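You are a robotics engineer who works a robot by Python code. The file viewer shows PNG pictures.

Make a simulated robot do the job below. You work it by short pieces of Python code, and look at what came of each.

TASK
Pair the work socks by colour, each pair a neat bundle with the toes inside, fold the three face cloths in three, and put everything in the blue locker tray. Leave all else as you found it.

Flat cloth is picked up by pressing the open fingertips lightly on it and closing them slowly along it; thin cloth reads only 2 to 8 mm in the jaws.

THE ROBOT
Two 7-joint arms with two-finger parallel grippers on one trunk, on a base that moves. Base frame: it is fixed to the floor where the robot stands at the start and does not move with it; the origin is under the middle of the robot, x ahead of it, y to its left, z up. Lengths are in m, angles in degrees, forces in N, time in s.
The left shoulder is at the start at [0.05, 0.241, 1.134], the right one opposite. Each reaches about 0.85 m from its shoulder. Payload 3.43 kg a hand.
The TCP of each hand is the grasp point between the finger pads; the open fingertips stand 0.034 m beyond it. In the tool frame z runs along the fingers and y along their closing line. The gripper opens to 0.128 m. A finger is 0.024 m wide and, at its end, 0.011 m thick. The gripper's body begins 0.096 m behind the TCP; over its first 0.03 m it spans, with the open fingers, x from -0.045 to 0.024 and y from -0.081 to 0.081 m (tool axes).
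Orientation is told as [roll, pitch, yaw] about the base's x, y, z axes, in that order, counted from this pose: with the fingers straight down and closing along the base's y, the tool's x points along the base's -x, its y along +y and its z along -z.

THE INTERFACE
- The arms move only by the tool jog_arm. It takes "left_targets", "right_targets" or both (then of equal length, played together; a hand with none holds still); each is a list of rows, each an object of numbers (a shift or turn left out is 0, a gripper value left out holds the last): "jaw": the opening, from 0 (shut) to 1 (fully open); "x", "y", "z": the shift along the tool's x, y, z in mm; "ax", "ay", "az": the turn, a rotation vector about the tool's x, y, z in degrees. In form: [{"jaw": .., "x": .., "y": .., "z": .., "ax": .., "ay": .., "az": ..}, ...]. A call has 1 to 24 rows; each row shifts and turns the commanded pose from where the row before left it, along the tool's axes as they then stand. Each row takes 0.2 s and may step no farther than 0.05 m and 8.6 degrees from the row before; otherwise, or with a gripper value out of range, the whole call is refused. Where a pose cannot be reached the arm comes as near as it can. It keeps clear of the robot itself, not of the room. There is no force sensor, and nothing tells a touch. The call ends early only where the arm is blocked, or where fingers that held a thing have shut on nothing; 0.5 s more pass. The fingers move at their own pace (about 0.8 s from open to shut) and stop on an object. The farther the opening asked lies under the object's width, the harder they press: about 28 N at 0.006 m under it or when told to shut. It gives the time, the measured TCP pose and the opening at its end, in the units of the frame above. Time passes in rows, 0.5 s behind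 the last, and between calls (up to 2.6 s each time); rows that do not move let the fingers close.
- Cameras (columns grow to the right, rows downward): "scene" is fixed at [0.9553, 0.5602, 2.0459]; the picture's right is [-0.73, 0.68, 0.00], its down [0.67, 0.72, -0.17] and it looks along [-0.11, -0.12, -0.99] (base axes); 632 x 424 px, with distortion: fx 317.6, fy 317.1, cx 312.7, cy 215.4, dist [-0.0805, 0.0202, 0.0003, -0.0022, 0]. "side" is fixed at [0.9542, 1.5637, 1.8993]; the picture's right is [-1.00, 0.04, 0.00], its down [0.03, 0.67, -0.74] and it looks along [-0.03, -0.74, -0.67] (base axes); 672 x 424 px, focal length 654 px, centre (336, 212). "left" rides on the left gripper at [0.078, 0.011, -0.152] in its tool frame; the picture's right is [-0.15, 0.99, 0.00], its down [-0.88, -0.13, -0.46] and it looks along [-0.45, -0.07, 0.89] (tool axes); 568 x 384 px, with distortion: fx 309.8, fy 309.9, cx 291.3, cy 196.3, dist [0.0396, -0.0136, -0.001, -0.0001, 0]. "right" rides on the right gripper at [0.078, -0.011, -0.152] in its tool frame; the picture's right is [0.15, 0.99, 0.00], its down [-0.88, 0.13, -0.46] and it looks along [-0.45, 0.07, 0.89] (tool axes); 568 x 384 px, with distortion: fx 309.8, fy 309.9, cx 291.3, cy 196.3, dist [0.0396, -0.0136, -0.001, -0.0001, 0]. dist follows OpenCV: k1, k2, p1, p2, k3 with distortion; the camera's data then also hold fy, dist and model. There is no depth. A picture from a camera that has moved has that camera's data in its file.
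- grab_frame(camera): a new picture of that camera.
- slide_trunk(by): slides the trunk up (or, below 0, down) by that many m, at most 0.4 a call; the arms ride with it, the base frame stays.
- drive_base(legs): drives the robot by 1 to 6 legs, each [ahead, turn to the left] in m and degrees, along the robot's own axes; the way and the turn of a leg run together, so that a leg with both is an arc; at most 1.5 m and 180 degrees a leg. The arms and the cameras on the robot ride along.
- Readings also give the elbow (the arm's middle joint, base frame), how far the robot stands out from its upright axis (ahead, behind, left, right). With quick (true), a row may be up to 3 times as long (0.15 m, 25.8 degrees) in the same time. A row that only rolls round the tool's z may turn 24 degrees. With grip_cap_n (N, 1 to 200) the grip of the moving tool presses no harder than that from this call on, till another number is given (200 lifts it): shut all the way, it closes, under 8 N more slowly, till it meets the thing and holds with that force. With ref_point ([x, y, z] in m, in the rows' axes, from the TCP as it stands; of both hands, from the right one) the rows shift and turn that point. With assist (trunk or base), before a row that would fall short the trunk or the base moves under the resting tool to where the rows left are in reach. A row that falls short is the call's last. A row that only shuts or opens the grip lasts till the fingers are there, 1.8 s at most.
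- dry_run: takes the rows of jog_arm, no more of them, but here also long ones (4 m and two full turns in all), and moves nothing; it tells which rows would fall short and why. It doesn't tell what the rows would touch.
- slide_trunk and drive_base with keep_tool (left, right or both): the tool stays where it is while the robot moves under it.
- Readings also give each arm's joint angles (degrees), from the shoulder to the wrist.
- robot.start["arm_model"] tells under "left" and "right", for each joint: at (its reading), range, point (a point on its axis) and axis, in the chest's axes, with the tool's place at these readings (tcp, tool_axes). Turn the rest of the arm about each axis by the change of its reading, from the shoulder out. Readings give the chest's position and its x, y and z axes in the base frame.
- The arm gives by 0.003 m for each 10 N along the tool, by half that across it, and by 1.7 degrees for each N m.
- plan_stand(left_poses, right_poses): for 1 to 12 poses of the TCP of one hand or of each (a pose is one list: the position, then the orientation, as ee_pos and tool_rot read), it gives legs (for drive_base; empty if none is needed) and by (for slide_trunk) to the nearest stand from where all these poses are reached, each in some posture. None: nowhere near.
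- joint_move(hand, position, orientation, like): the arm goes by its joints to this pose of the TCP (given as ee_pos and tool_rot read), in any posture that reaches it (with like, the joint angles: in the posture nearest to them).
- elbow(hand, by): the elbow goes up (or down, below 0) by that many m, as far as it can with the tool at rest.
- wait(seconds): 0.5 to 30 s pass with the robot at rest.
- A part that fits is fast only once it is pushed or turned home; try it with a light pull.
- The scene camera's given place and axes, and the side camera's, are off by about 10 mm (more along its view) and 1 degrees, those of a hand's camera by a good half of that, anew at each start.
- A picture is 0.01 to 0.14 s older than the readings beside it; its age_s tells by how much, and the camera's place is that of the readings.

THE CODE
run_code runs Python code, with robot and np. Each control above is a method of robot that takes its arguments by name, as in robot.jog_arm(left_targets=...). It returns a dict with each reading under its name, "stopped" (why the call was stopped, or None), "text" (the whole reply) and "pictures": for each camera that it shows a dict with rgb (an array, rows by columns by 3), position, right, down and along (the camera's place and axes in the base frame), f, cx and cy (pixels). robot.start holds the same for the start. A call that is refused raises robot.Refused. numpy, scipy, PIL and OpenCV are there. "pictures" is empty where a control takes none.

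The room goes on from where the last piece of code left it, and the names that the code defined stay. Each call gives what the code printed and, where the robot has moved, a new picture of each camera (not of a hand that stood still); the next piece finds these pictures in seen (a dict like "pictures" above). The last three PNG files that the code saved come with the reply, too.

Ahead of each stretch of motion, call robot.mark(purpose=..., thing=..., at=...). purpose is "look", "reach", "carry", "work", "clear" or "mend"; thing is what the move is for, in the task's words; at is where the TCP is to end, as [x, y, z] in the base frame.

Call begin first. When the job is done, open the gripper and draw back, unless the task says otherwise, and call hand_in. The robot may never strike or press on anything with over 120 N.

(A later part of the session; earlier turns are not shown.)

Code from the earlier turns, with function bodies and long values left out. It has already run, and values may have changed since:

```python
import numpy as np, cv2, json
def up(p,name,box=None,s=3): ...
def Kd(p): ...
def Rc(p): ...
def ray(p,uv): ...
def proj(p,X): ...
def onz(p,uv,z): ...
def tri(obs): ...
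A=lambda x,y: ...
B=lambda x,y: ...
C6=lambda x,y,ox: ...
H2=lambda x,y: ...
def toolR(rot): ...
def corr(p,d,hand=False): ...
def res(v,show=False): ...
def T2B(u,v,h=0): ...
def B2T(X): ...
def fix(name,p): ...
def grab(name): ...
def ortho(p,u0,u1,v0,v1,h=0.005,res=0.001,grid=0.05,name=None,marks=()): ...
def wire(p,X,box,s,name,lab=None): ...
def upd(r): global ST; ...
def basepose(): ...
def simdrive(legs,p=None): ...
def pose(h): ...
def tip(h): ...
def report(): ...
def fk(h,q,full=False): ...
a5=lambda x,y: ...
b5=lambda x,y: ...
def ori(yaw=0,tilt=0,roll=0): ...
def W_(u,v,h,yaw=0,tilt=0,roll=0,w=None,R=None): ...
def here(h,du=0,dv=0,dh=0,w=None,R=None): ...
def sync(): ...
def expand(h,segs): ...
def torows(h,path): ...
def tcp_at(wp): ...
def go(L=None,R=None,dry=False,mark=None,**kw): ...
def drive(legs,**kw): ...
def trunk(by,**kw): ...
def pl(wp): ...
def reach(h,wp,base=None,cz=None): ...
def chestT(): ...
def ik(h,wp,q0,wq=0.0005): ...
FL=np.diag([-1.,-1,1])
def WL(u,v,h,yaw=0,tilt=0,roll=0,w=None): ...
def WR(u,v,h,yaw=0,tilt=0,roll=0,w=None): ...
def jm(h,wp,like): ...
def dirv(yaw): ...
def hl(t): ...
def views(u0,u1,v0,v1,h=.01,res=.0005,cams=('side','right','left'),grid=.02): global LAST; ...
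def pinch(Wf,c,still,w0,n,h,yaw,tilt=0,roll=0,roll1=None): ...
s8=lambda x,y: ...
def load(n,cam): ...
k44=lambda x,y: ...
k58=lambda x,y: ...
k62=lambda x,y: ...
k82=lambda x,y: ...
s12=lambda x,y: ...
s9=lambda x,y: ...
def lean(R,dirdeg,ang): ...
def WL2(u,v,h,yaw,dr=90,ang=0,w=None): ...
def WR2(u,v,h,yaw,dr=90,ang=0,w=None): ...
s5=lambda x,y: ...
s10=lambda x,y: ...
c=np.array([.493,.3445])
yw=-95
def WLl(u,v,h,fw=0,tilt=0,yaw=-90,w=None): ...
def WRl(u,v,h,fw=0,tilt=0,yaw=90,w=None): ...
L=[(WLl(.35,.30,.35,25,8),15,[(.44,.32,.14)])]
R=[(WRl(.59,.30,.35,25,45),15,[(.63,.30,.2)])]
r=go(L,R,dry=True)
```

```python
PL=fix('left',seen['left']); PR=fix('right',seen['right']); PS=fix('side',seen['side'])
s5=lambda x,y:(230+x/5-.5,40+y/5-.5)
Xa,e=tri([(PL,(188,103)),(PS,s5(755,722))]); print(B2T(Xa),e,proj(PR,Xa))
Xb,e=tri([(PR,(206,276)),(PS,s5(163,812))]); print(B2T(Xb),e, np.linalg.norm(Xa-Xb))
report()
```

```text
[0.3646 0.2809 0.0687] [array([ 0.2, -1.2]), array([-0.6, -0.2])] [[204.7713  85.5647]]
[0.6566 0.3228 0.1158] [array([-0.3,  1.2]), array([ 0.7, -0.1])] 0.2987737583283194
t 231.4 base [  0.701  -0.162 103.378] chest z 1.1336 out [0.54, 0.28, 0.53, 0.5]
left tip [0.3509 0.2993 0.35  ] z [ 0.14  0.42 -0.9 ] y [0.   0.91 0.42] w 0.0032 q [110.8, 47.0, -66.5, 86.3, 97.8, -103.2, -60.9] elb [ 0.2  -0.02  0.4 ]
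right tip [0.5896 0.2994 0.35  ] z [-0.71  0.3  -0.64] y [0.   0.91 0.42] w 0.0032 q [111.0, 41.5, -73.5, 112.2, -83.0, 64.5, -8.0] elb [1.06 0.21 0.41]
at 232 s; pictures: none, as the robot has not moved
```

```python
L=[(WLl(.338,.43,.295,28,8),6),(WLl(.338,.345,.245,20,6),4,[(.338,.40,.27)]),(WLl(.338,.125,.018,0,0),13)]
R=[(WRl(.574,.43,.252,28,45),6),(WRl(.574,.345,.202,20,42),4,[(.574,.40,.227)]),(WRl(.575,.162,.025,0,35),13)]
r=go(L,R,dry=True)
if 'every row' in r['text']:
    go(L,R,mark=('work','orange face cloth, laid flat'))
    views(.26,.70,.05,.48,h=.004,res=.0004,cams=('side','scene'))
    up(LAST['side'],'c.png',(230,100,450,290),6)
```

```text
rows 23 max step 27 mm 2.1 deg
every row is in reach
rows 23 max step 27 mm 2.1 deg
  left tip [0.3388 0.1235 0.0175] err mm [ 0.8 -1.5 -0.5] deg 0.1 w 0.0032
  right tip [0.5743 0.1609 0.0245] err mm [-0.5 -1.3 -0.7] deg 0.4 w 0.0032
at 239 s; pictures: scene, right, left, side, a.png, b.png, c.png
```

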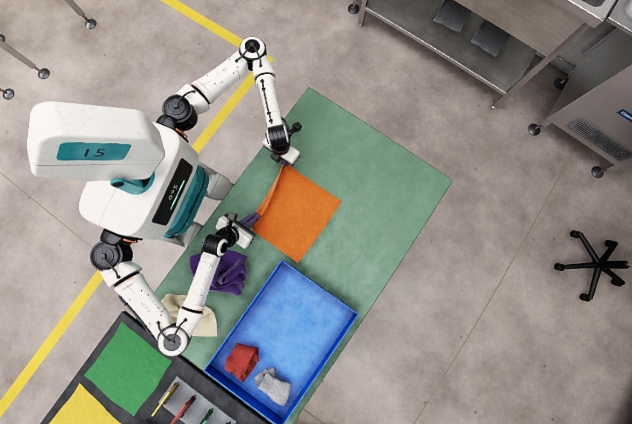

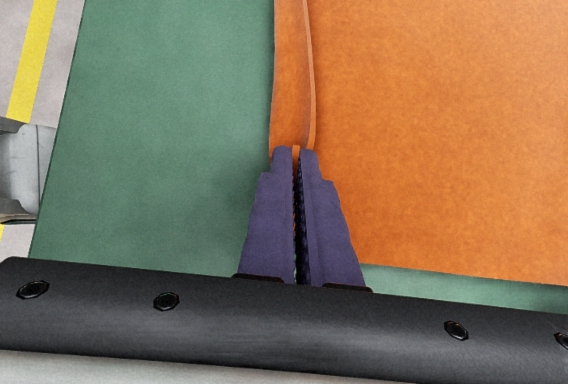

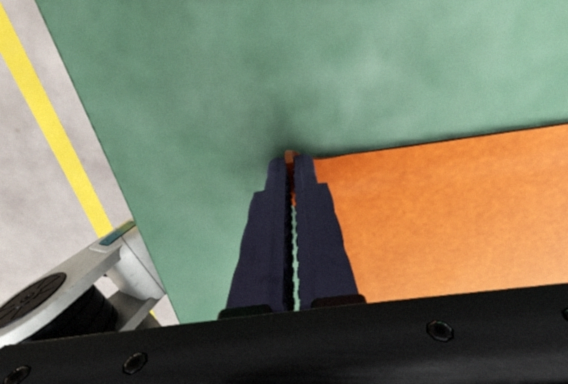

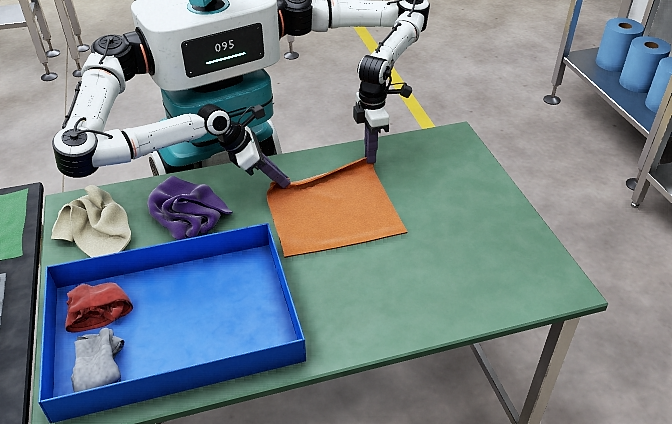

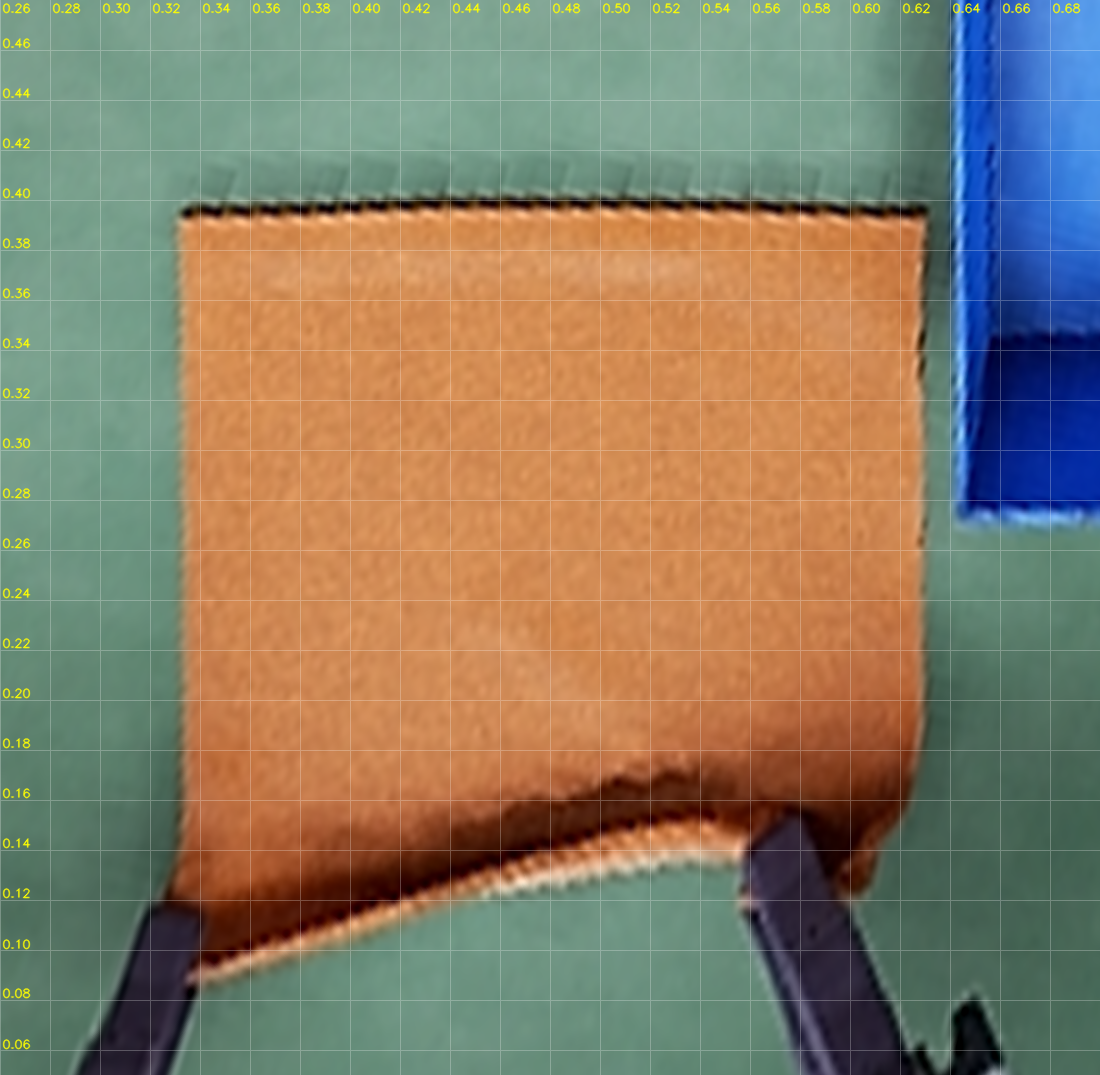

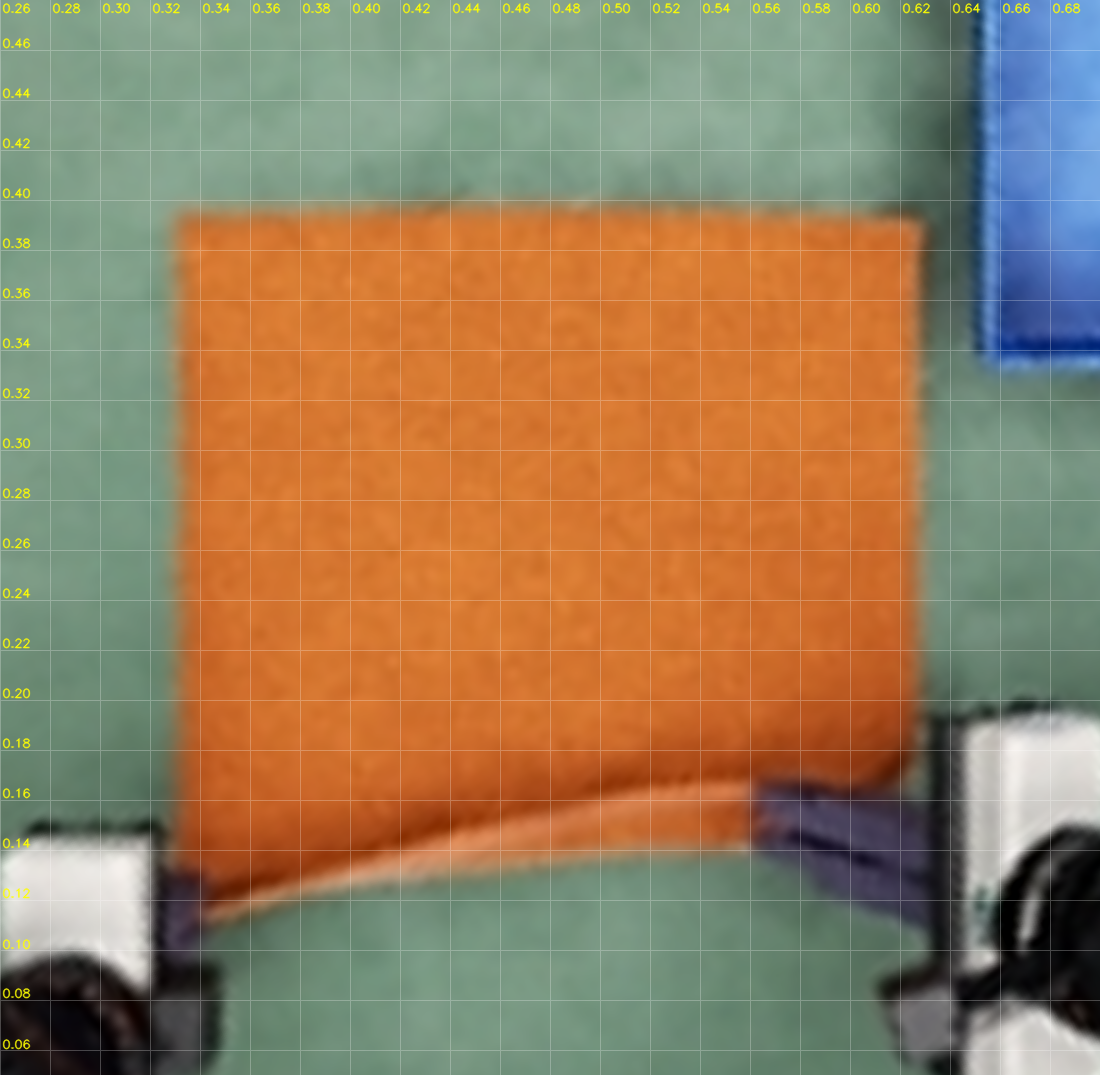

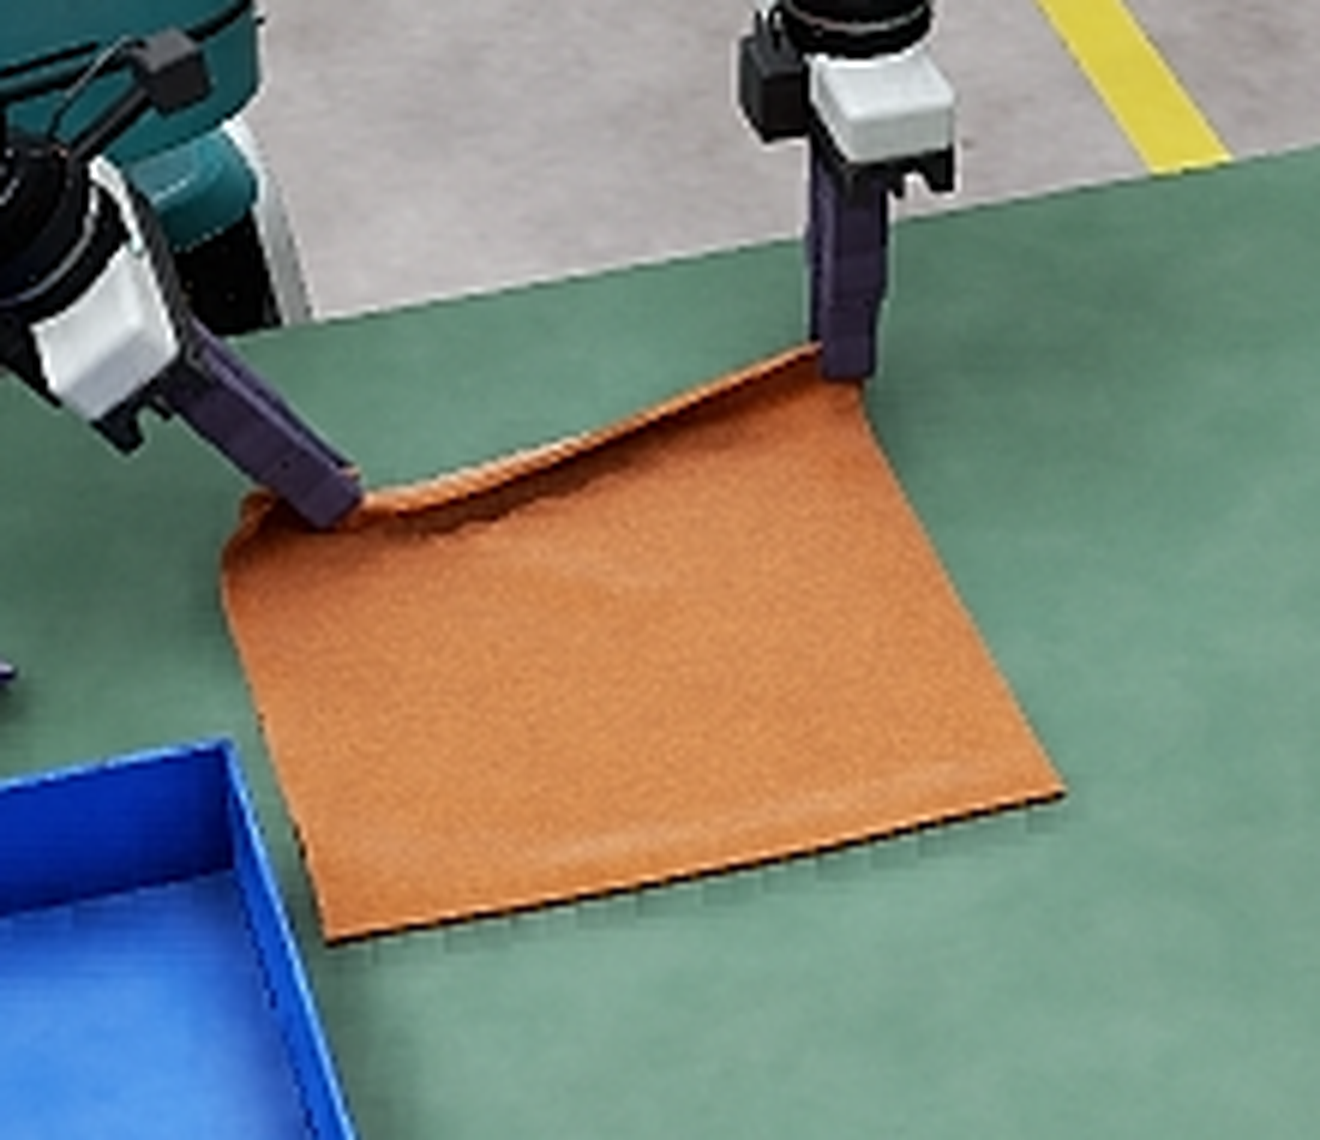

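```python
L=[(WLl(.338,.112,.014,w=.036),4),(None,1),(WLl(.338,.095,.014),3),(WLl(.345,.105,.06),3)]
R=[(WRl(.585,.148,.022,0,33,w=.036),4),(None,1),(WRl(.615,.112,.018,0,22),3),(WRl(.615,.112,.06,0,8),3)]
r=go(L,R,dry=True)
if 'every row' in r['text']:
    go(L,R,mark=('clear','orange face cloth'))
    views(.26,.70,.03,.44,h=.004,res=.0004,cams=('side','right','left'))
```

```text
rows 11 max step 16 mm 4.7 deg
every row is in reach
rows 11 max step 16 mm 4.7 deg
  left tip [0.3447 0.1046 0.0599] err mm [-0.3 -0.3 -0.1] deg 0.2 w 0.0362
  right tip [0.6152 0.1118 0.0601] err mm [ 0.3 -0.3  0.1] deg 0.3 w 0.0362
at 241 s; pictures: scene, right, left, side, a.png, b.png, c.png
```

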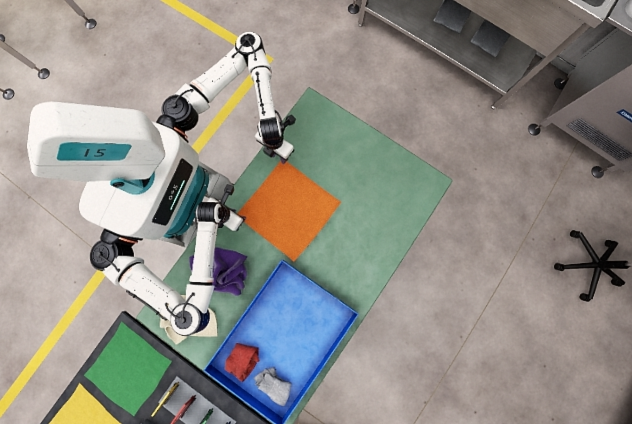

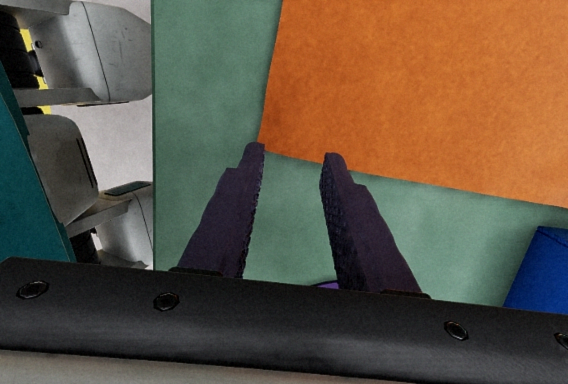

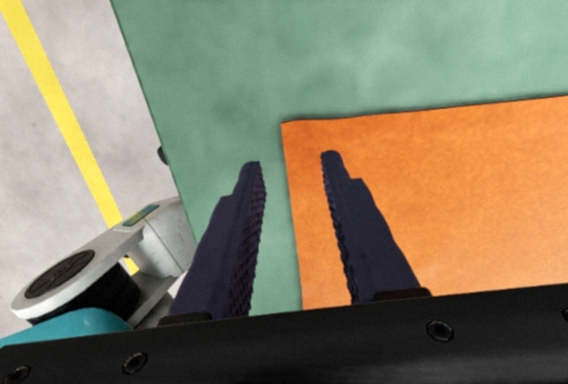

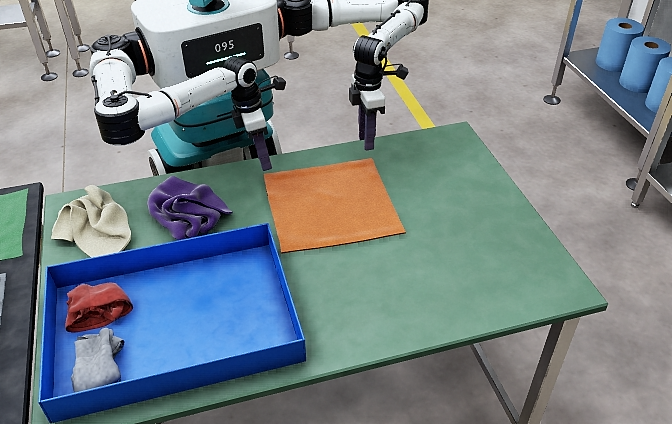

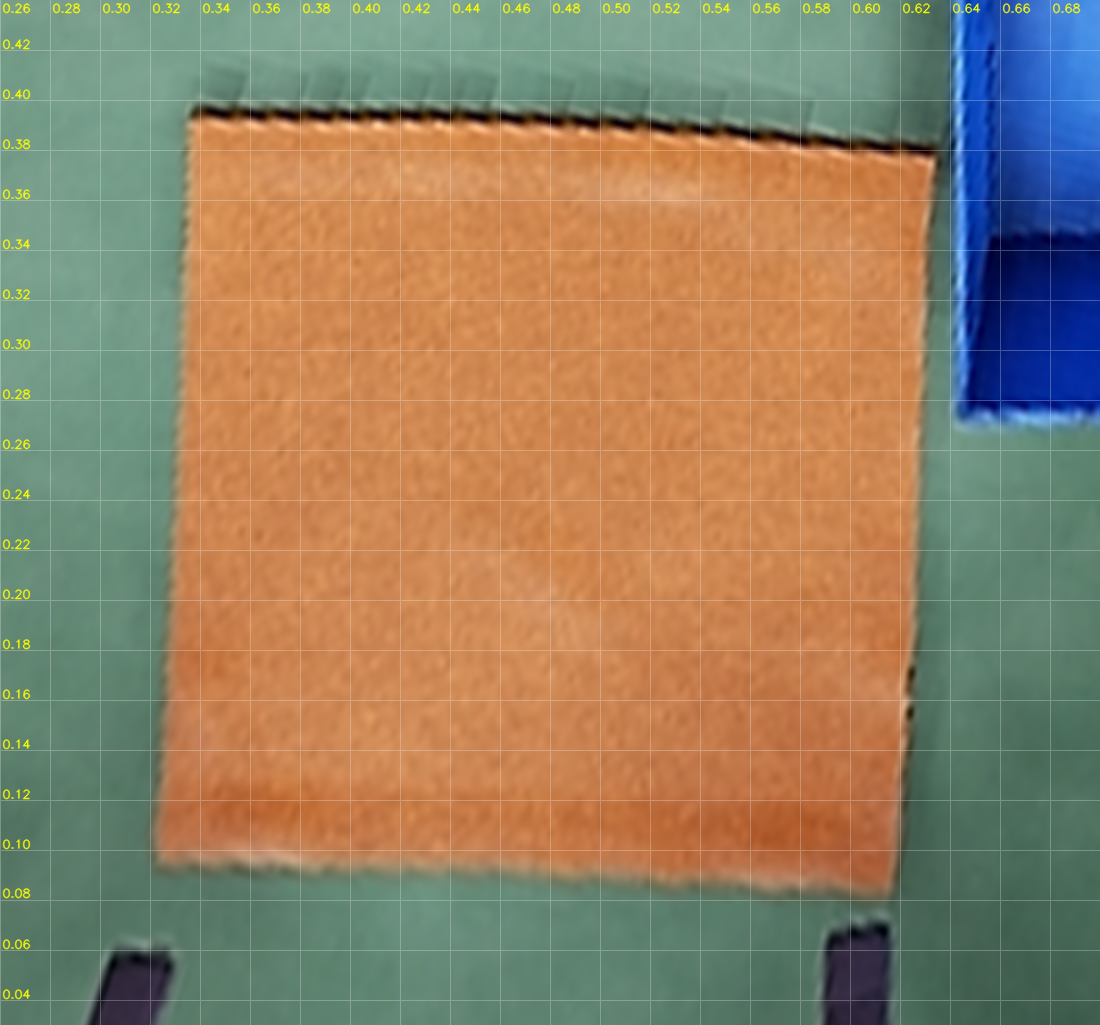

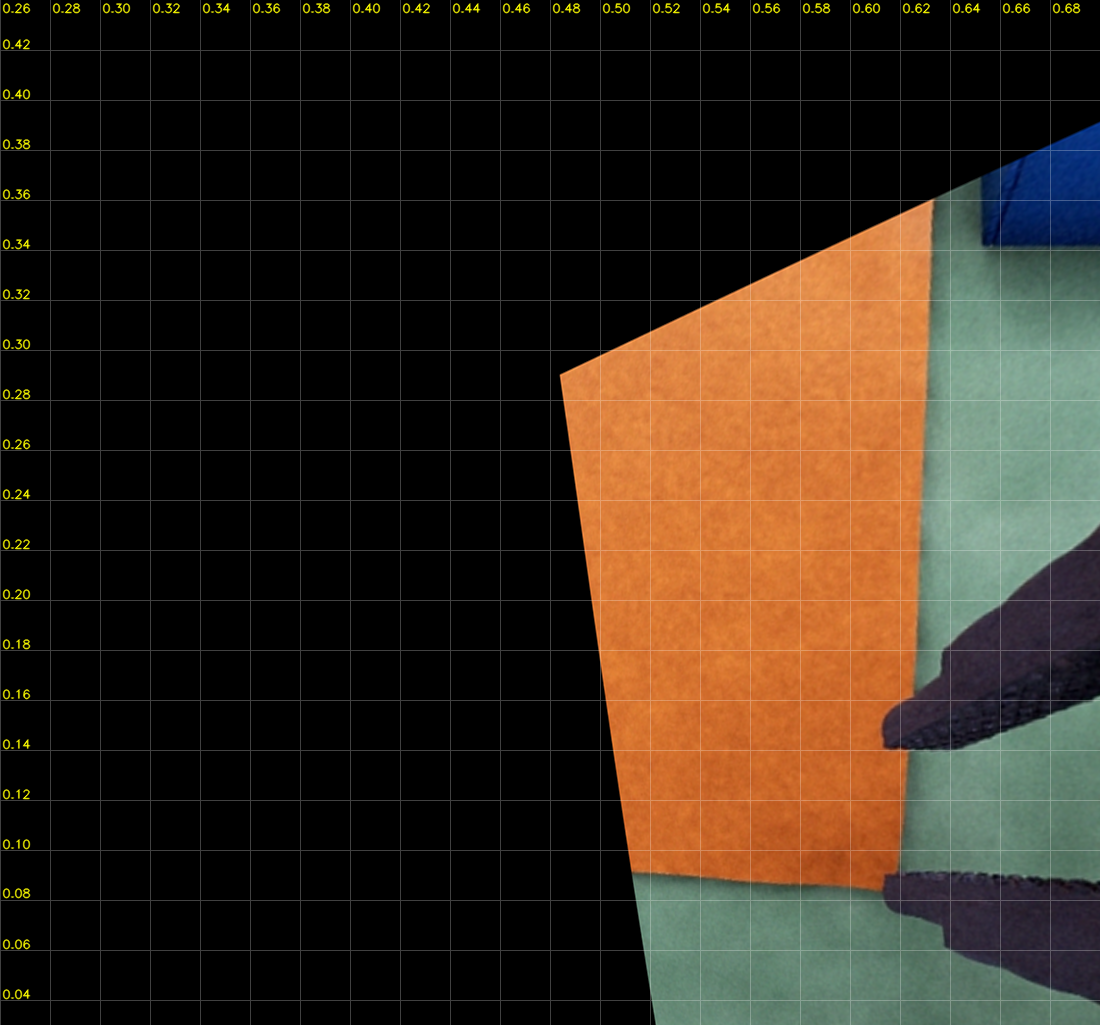

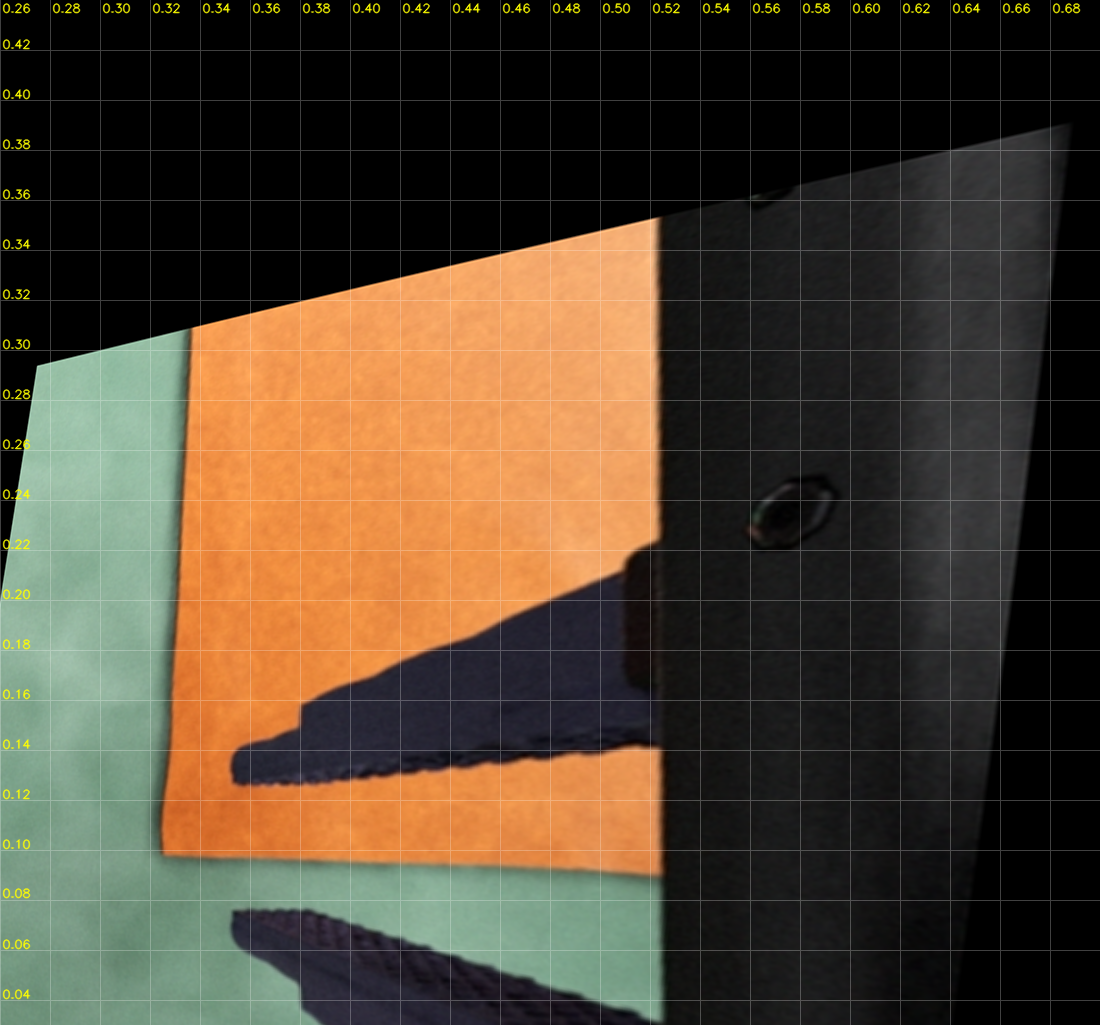

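```python
class Fr:
    def __init__(s,nl,nr,fr,fl):
        s.c=np.array([nl,nr,fr,fl],float); ex=(s.c[1]-s.c[0]+s.c[2]-s.c[3]); ey=(s.c[3]-s.c[0]+s.c[2]-s.c[1])
        s.a=(np.degrees(np.arctan2(ex[1],ex[0]))+np.degrees(np.arctan2(ey[1],ey[0]))-90)/2
        s.Lx=np.linalg.norm(ex)/2; s.Ly=np.linalg.norm(ey)/2
    def P(s,side,y,ins=.024):
        "point y along the left/right edge from the near corner, ins in from that edge"
        a,b,sg=(s.c[0],s.c[3],1) if side=='L' else (s.c[1],s.c[2],-1)
        return a+(b-a)/np.linalg.norm(b-a)*y+sg*ins*dirv(s.a)
    def W(s,side,y,h,fw=0,w=None,ins=.024):
        R=ori(s.a-90) if side=='L' else ori(s.a+90)@FL
        return W_(*s.P(side,y,ins),h,w=w,R=lean(R,s.a+90,fw))
def fpinch(F,side,y0,sg,w0=.032,n=6,h=.0005,ins=.024):
    "edge at y0; sg=+1 if the cloth lies toward +y. Returns approach point and closing rows (inner finger still)."
    yc=y0+sg*(w0/2-.003); out=[]
    for i in range(1,n+2):
        f=(i-1)/n; out.append((F.W(side,yc+sg*f*(w0-.006)/2,h,sg*3*(1-f),w=max(0,w0*(1-i/n)),ins=ins),1))
    return yc,out+[(None,1)]
def farc(F,side,ya,yb,hb,fw,n=11,H=.075,ins=.024):
    return (F.W(side,yb,hb,fw,ins=ins),n,[(*F.P(side,ya+(yb-ya)*.08,ins),H),(*F.P(side,yb-(yb-ya)*.15,ins),H)])
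F=Fr((.324,.097),(.618,.083),(.634,.379),(.337,.395)); print(F.a,F.Lx,F.Ly)
seq={};arc={}
for s in 'LR':
    yc,cl=fpinch(F,s,0,+1)
    seq[s]=[(F.W(s,yc,.02,3,w=.032),3),(F.W(s,yc,.001,3),2)]+cl
    arc[s]=[farc(F,s,.026,.156,.016,-22)]
r=go(seq['L']+arc['L'],seq['R']+arc['R'],dry=True)
if 'every row' in r['text']:
    go(seq['L'],seq['R'],mark=('reach','orange face cloth, near edge'))
    up(grab('side'),'c.png',(230,100,450,290),6)
```

```text
-2.85048519938578 0.2958804657289832 0.29735374556241934
rows 24 max step 17 mm 3.0 deg
every row is in reach
rows 13 max step 17 mm 3.0 deg
  left tip [0.3494 0.1203 0.0032] err mm [ 0.4 -1.6  2.7] deg 0.2 w 0.0038
  right tip [0.5945 0.1086 0.0035] err mm [-0.8 -1.7  3. ] deg 0.4 w 0.0048
at 245 s; pictures: scene, right, left, side, c.png
```

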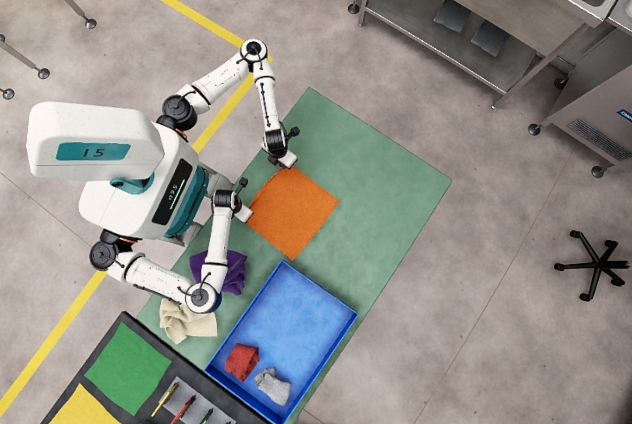

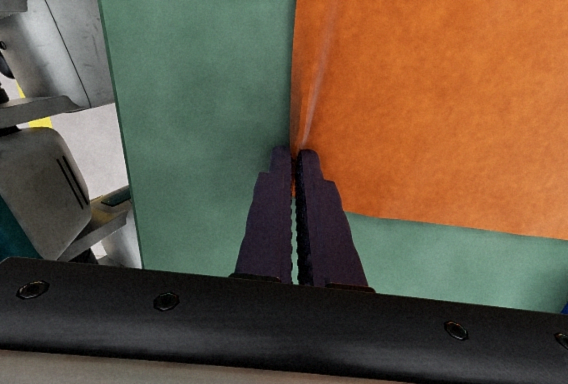

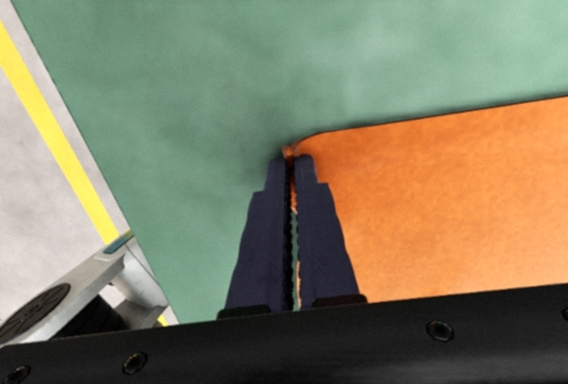

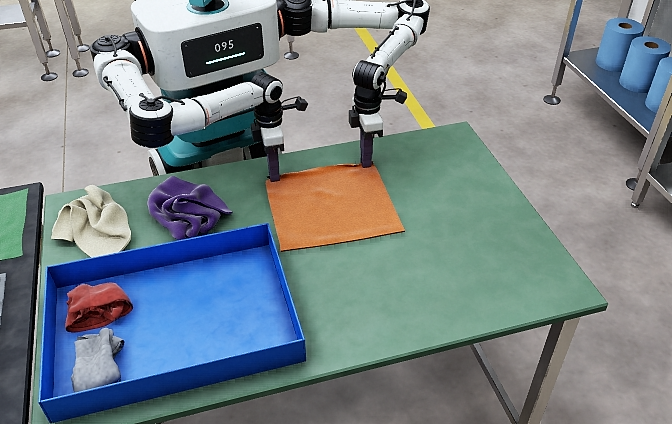

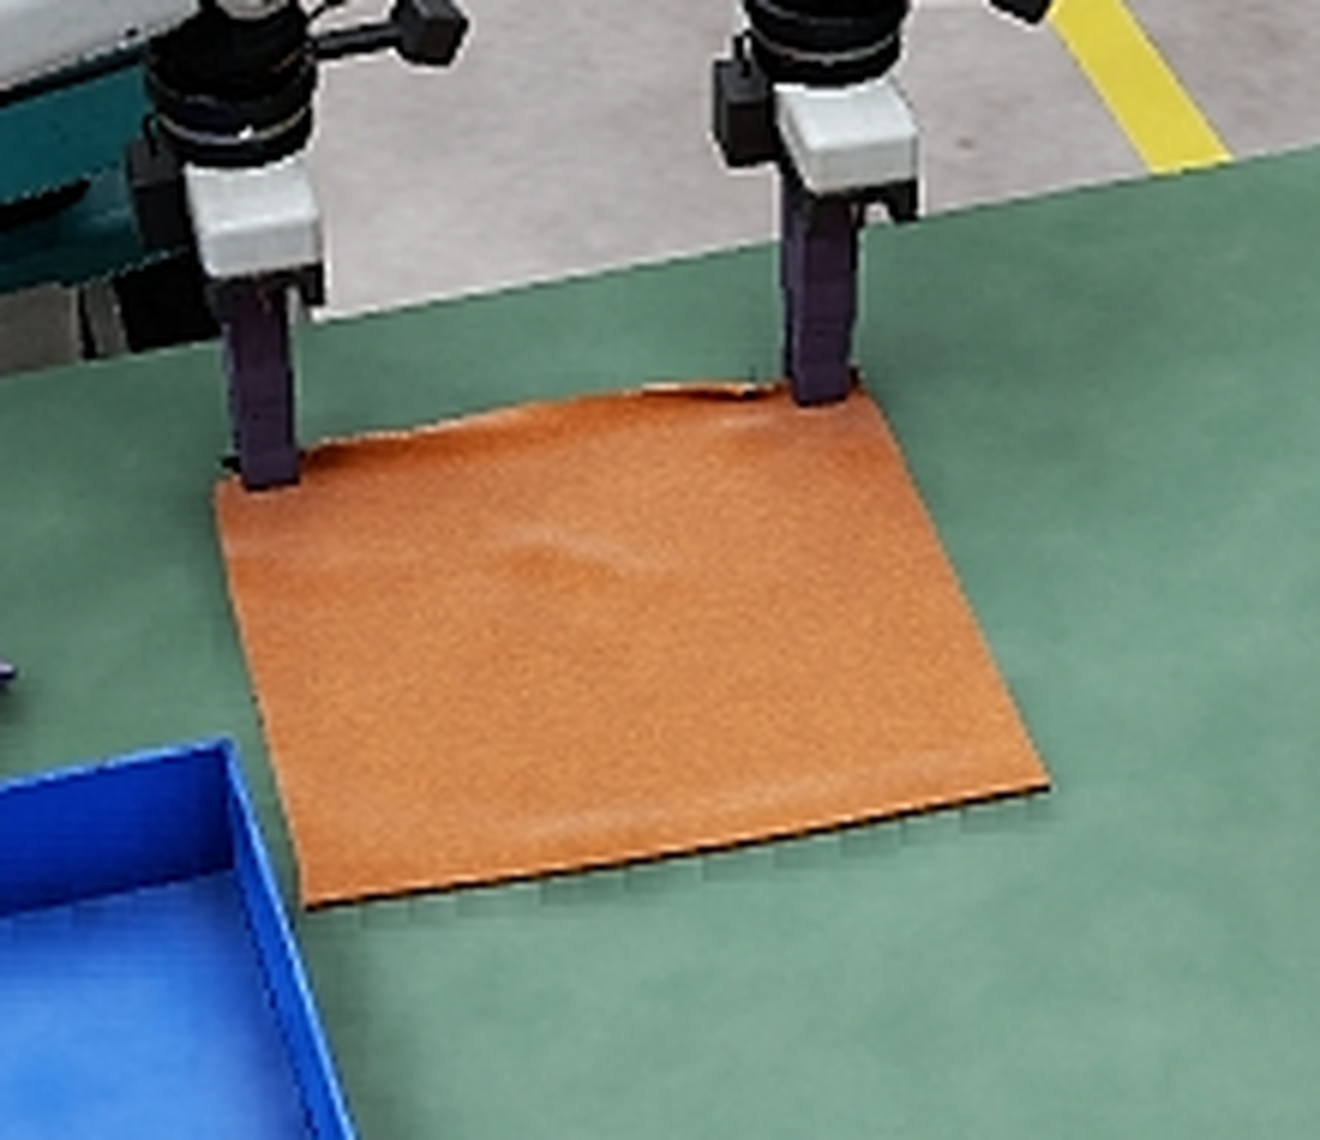

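```python
F=Fr(*(F.c+[0,-.005]))
go([farc(F,'L',.03,.156,.016,-22)],[farc(F,'R',.03,.156,.016,-22)],mark=('work','orange face cloth, first fold'))
views(.26,.70,.03,.44,h=.004,res=.0004,cams=('side',))
up(LAST['side'],'c.png',(230,100,450,290),6)
```

```text
rows 11 max step 17 mm 2.0 deg
  left tip [0.3544 0.2461 0.0165] err mm [-0.5 -0.6  0.5] deg 0.2 w 0.0038
  right tip [0.6026 0.2347 0.0159] err mm [ 0.4 -0.2 -0.1] deg 0.4 w 0.0045
at 248 s; pictures: scene, right, left, side, a.png, c.png
```

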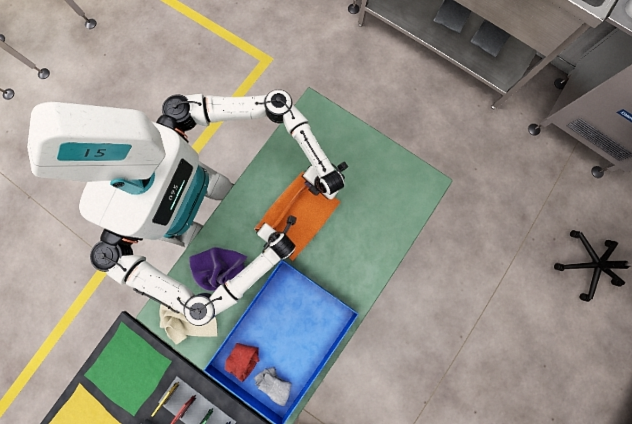

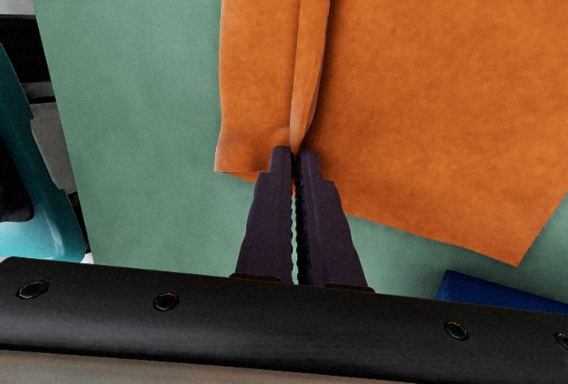

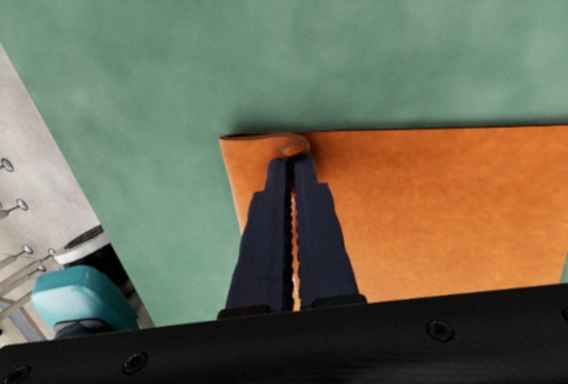

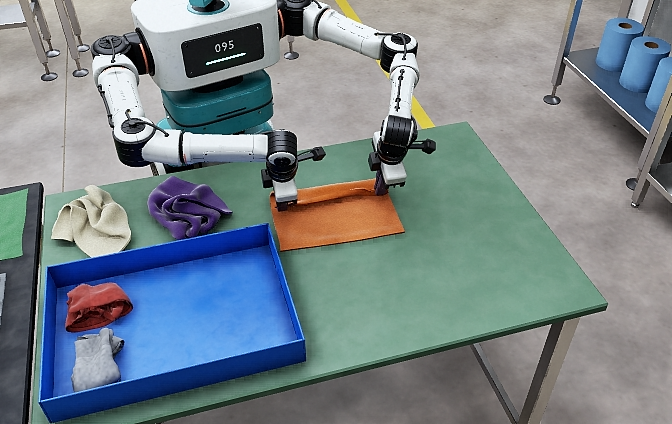

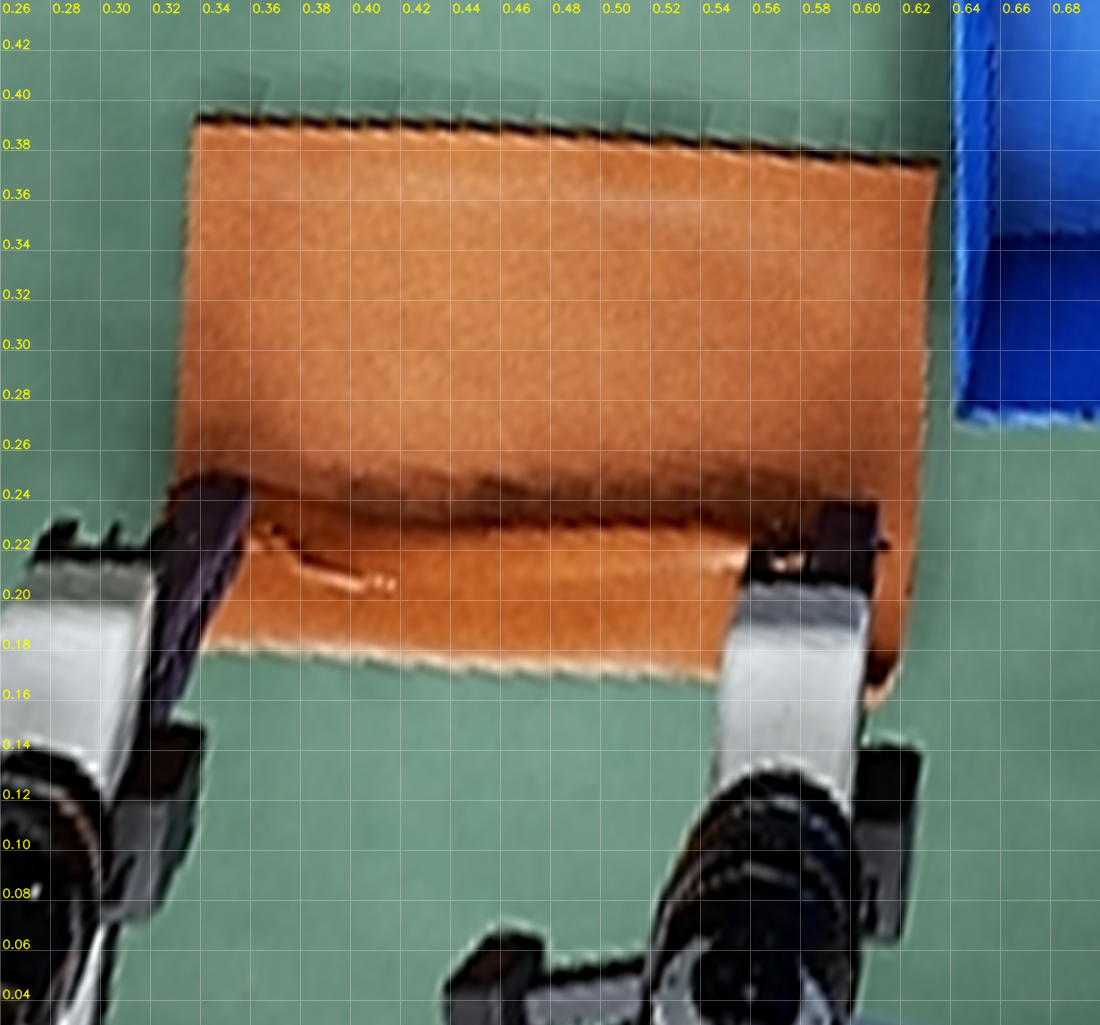

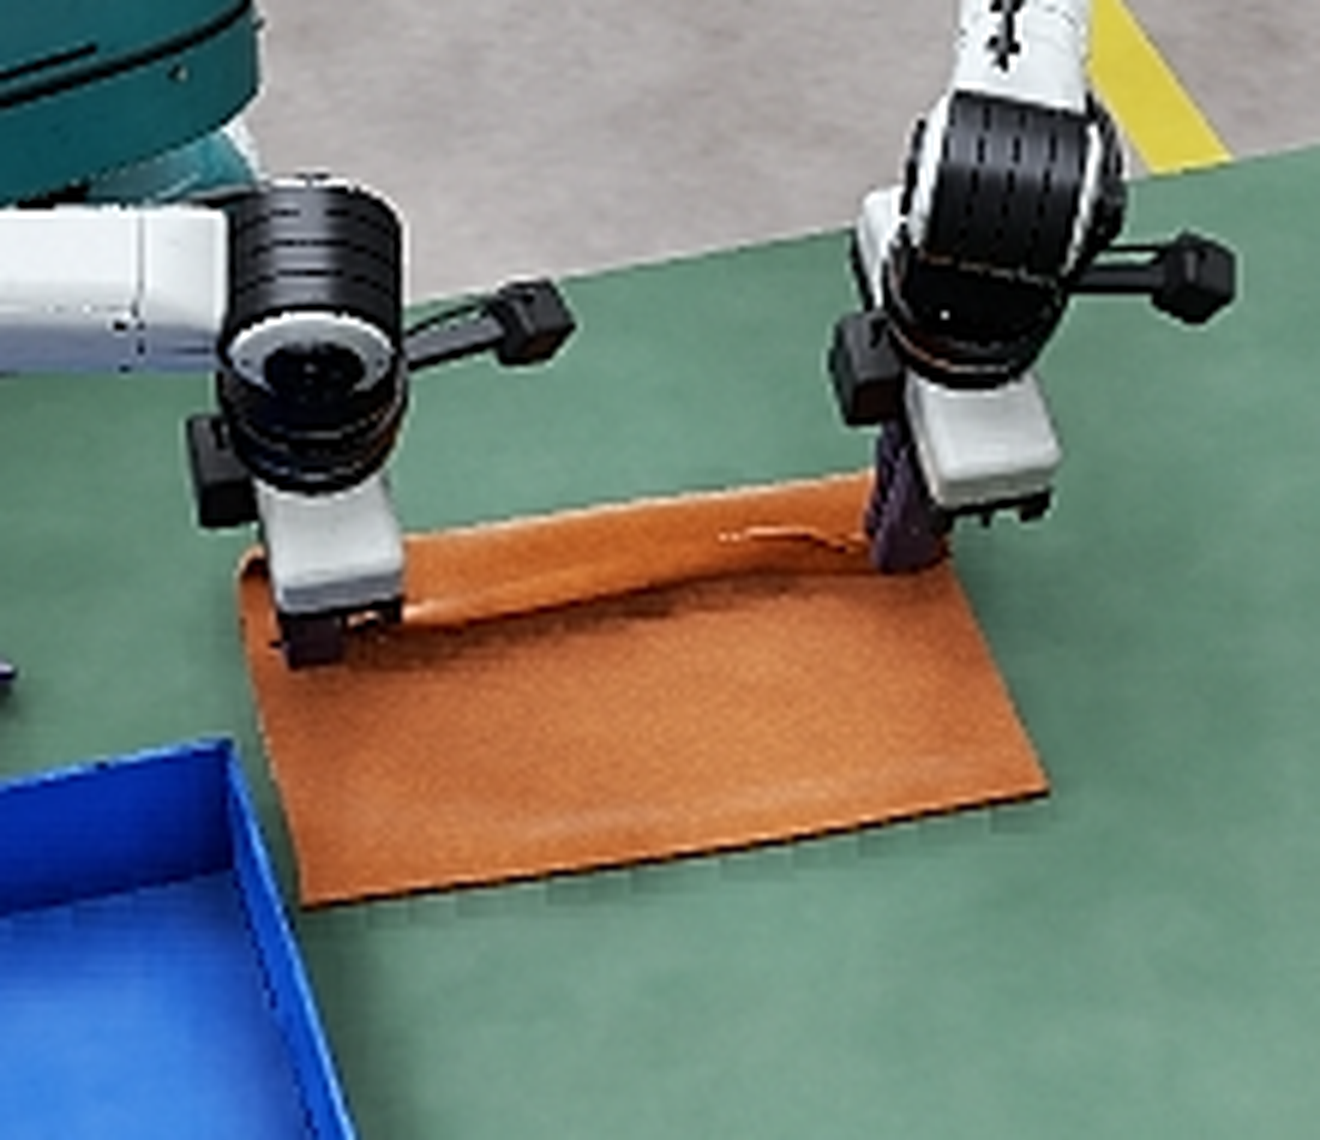

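```python
seq={s:[(F.W(s,.172,.017,-22,w=.034),4),(None,1),(F.W(s,.20,.024,-20),2),(F.W(s,.283,.04,-3,w=.032),5,[(*F.P(s,.225),.06)])] for s in 'LR'}
r=go(seq['L'],seq['R'],dry=True)
if 'every row' in r['text']:
    go(seq['L'],seq['R'],mark=('clear','orange face cloth'))
    views(.26,.70,.12,.44,h=.006,res=.0004,cams=('side','right','left'))
```

```text
rows 12 max step 17 mm 3.4 deg
every row is in reach
rows 12 max step 17 mm 3.4 deg
  left tip [0.36   0.3733 0.0407] err mm [-0.3 -0.1  0.6] deg 0.2 w 0.0336
  right tip [0.6099 0.3618 0.0394] err mm [ 0.7  0.  -0.6] deg 0.2 w 0.0314
at 251 s; pictures: scene, right, left, side, a.png, b.png, c.png
```

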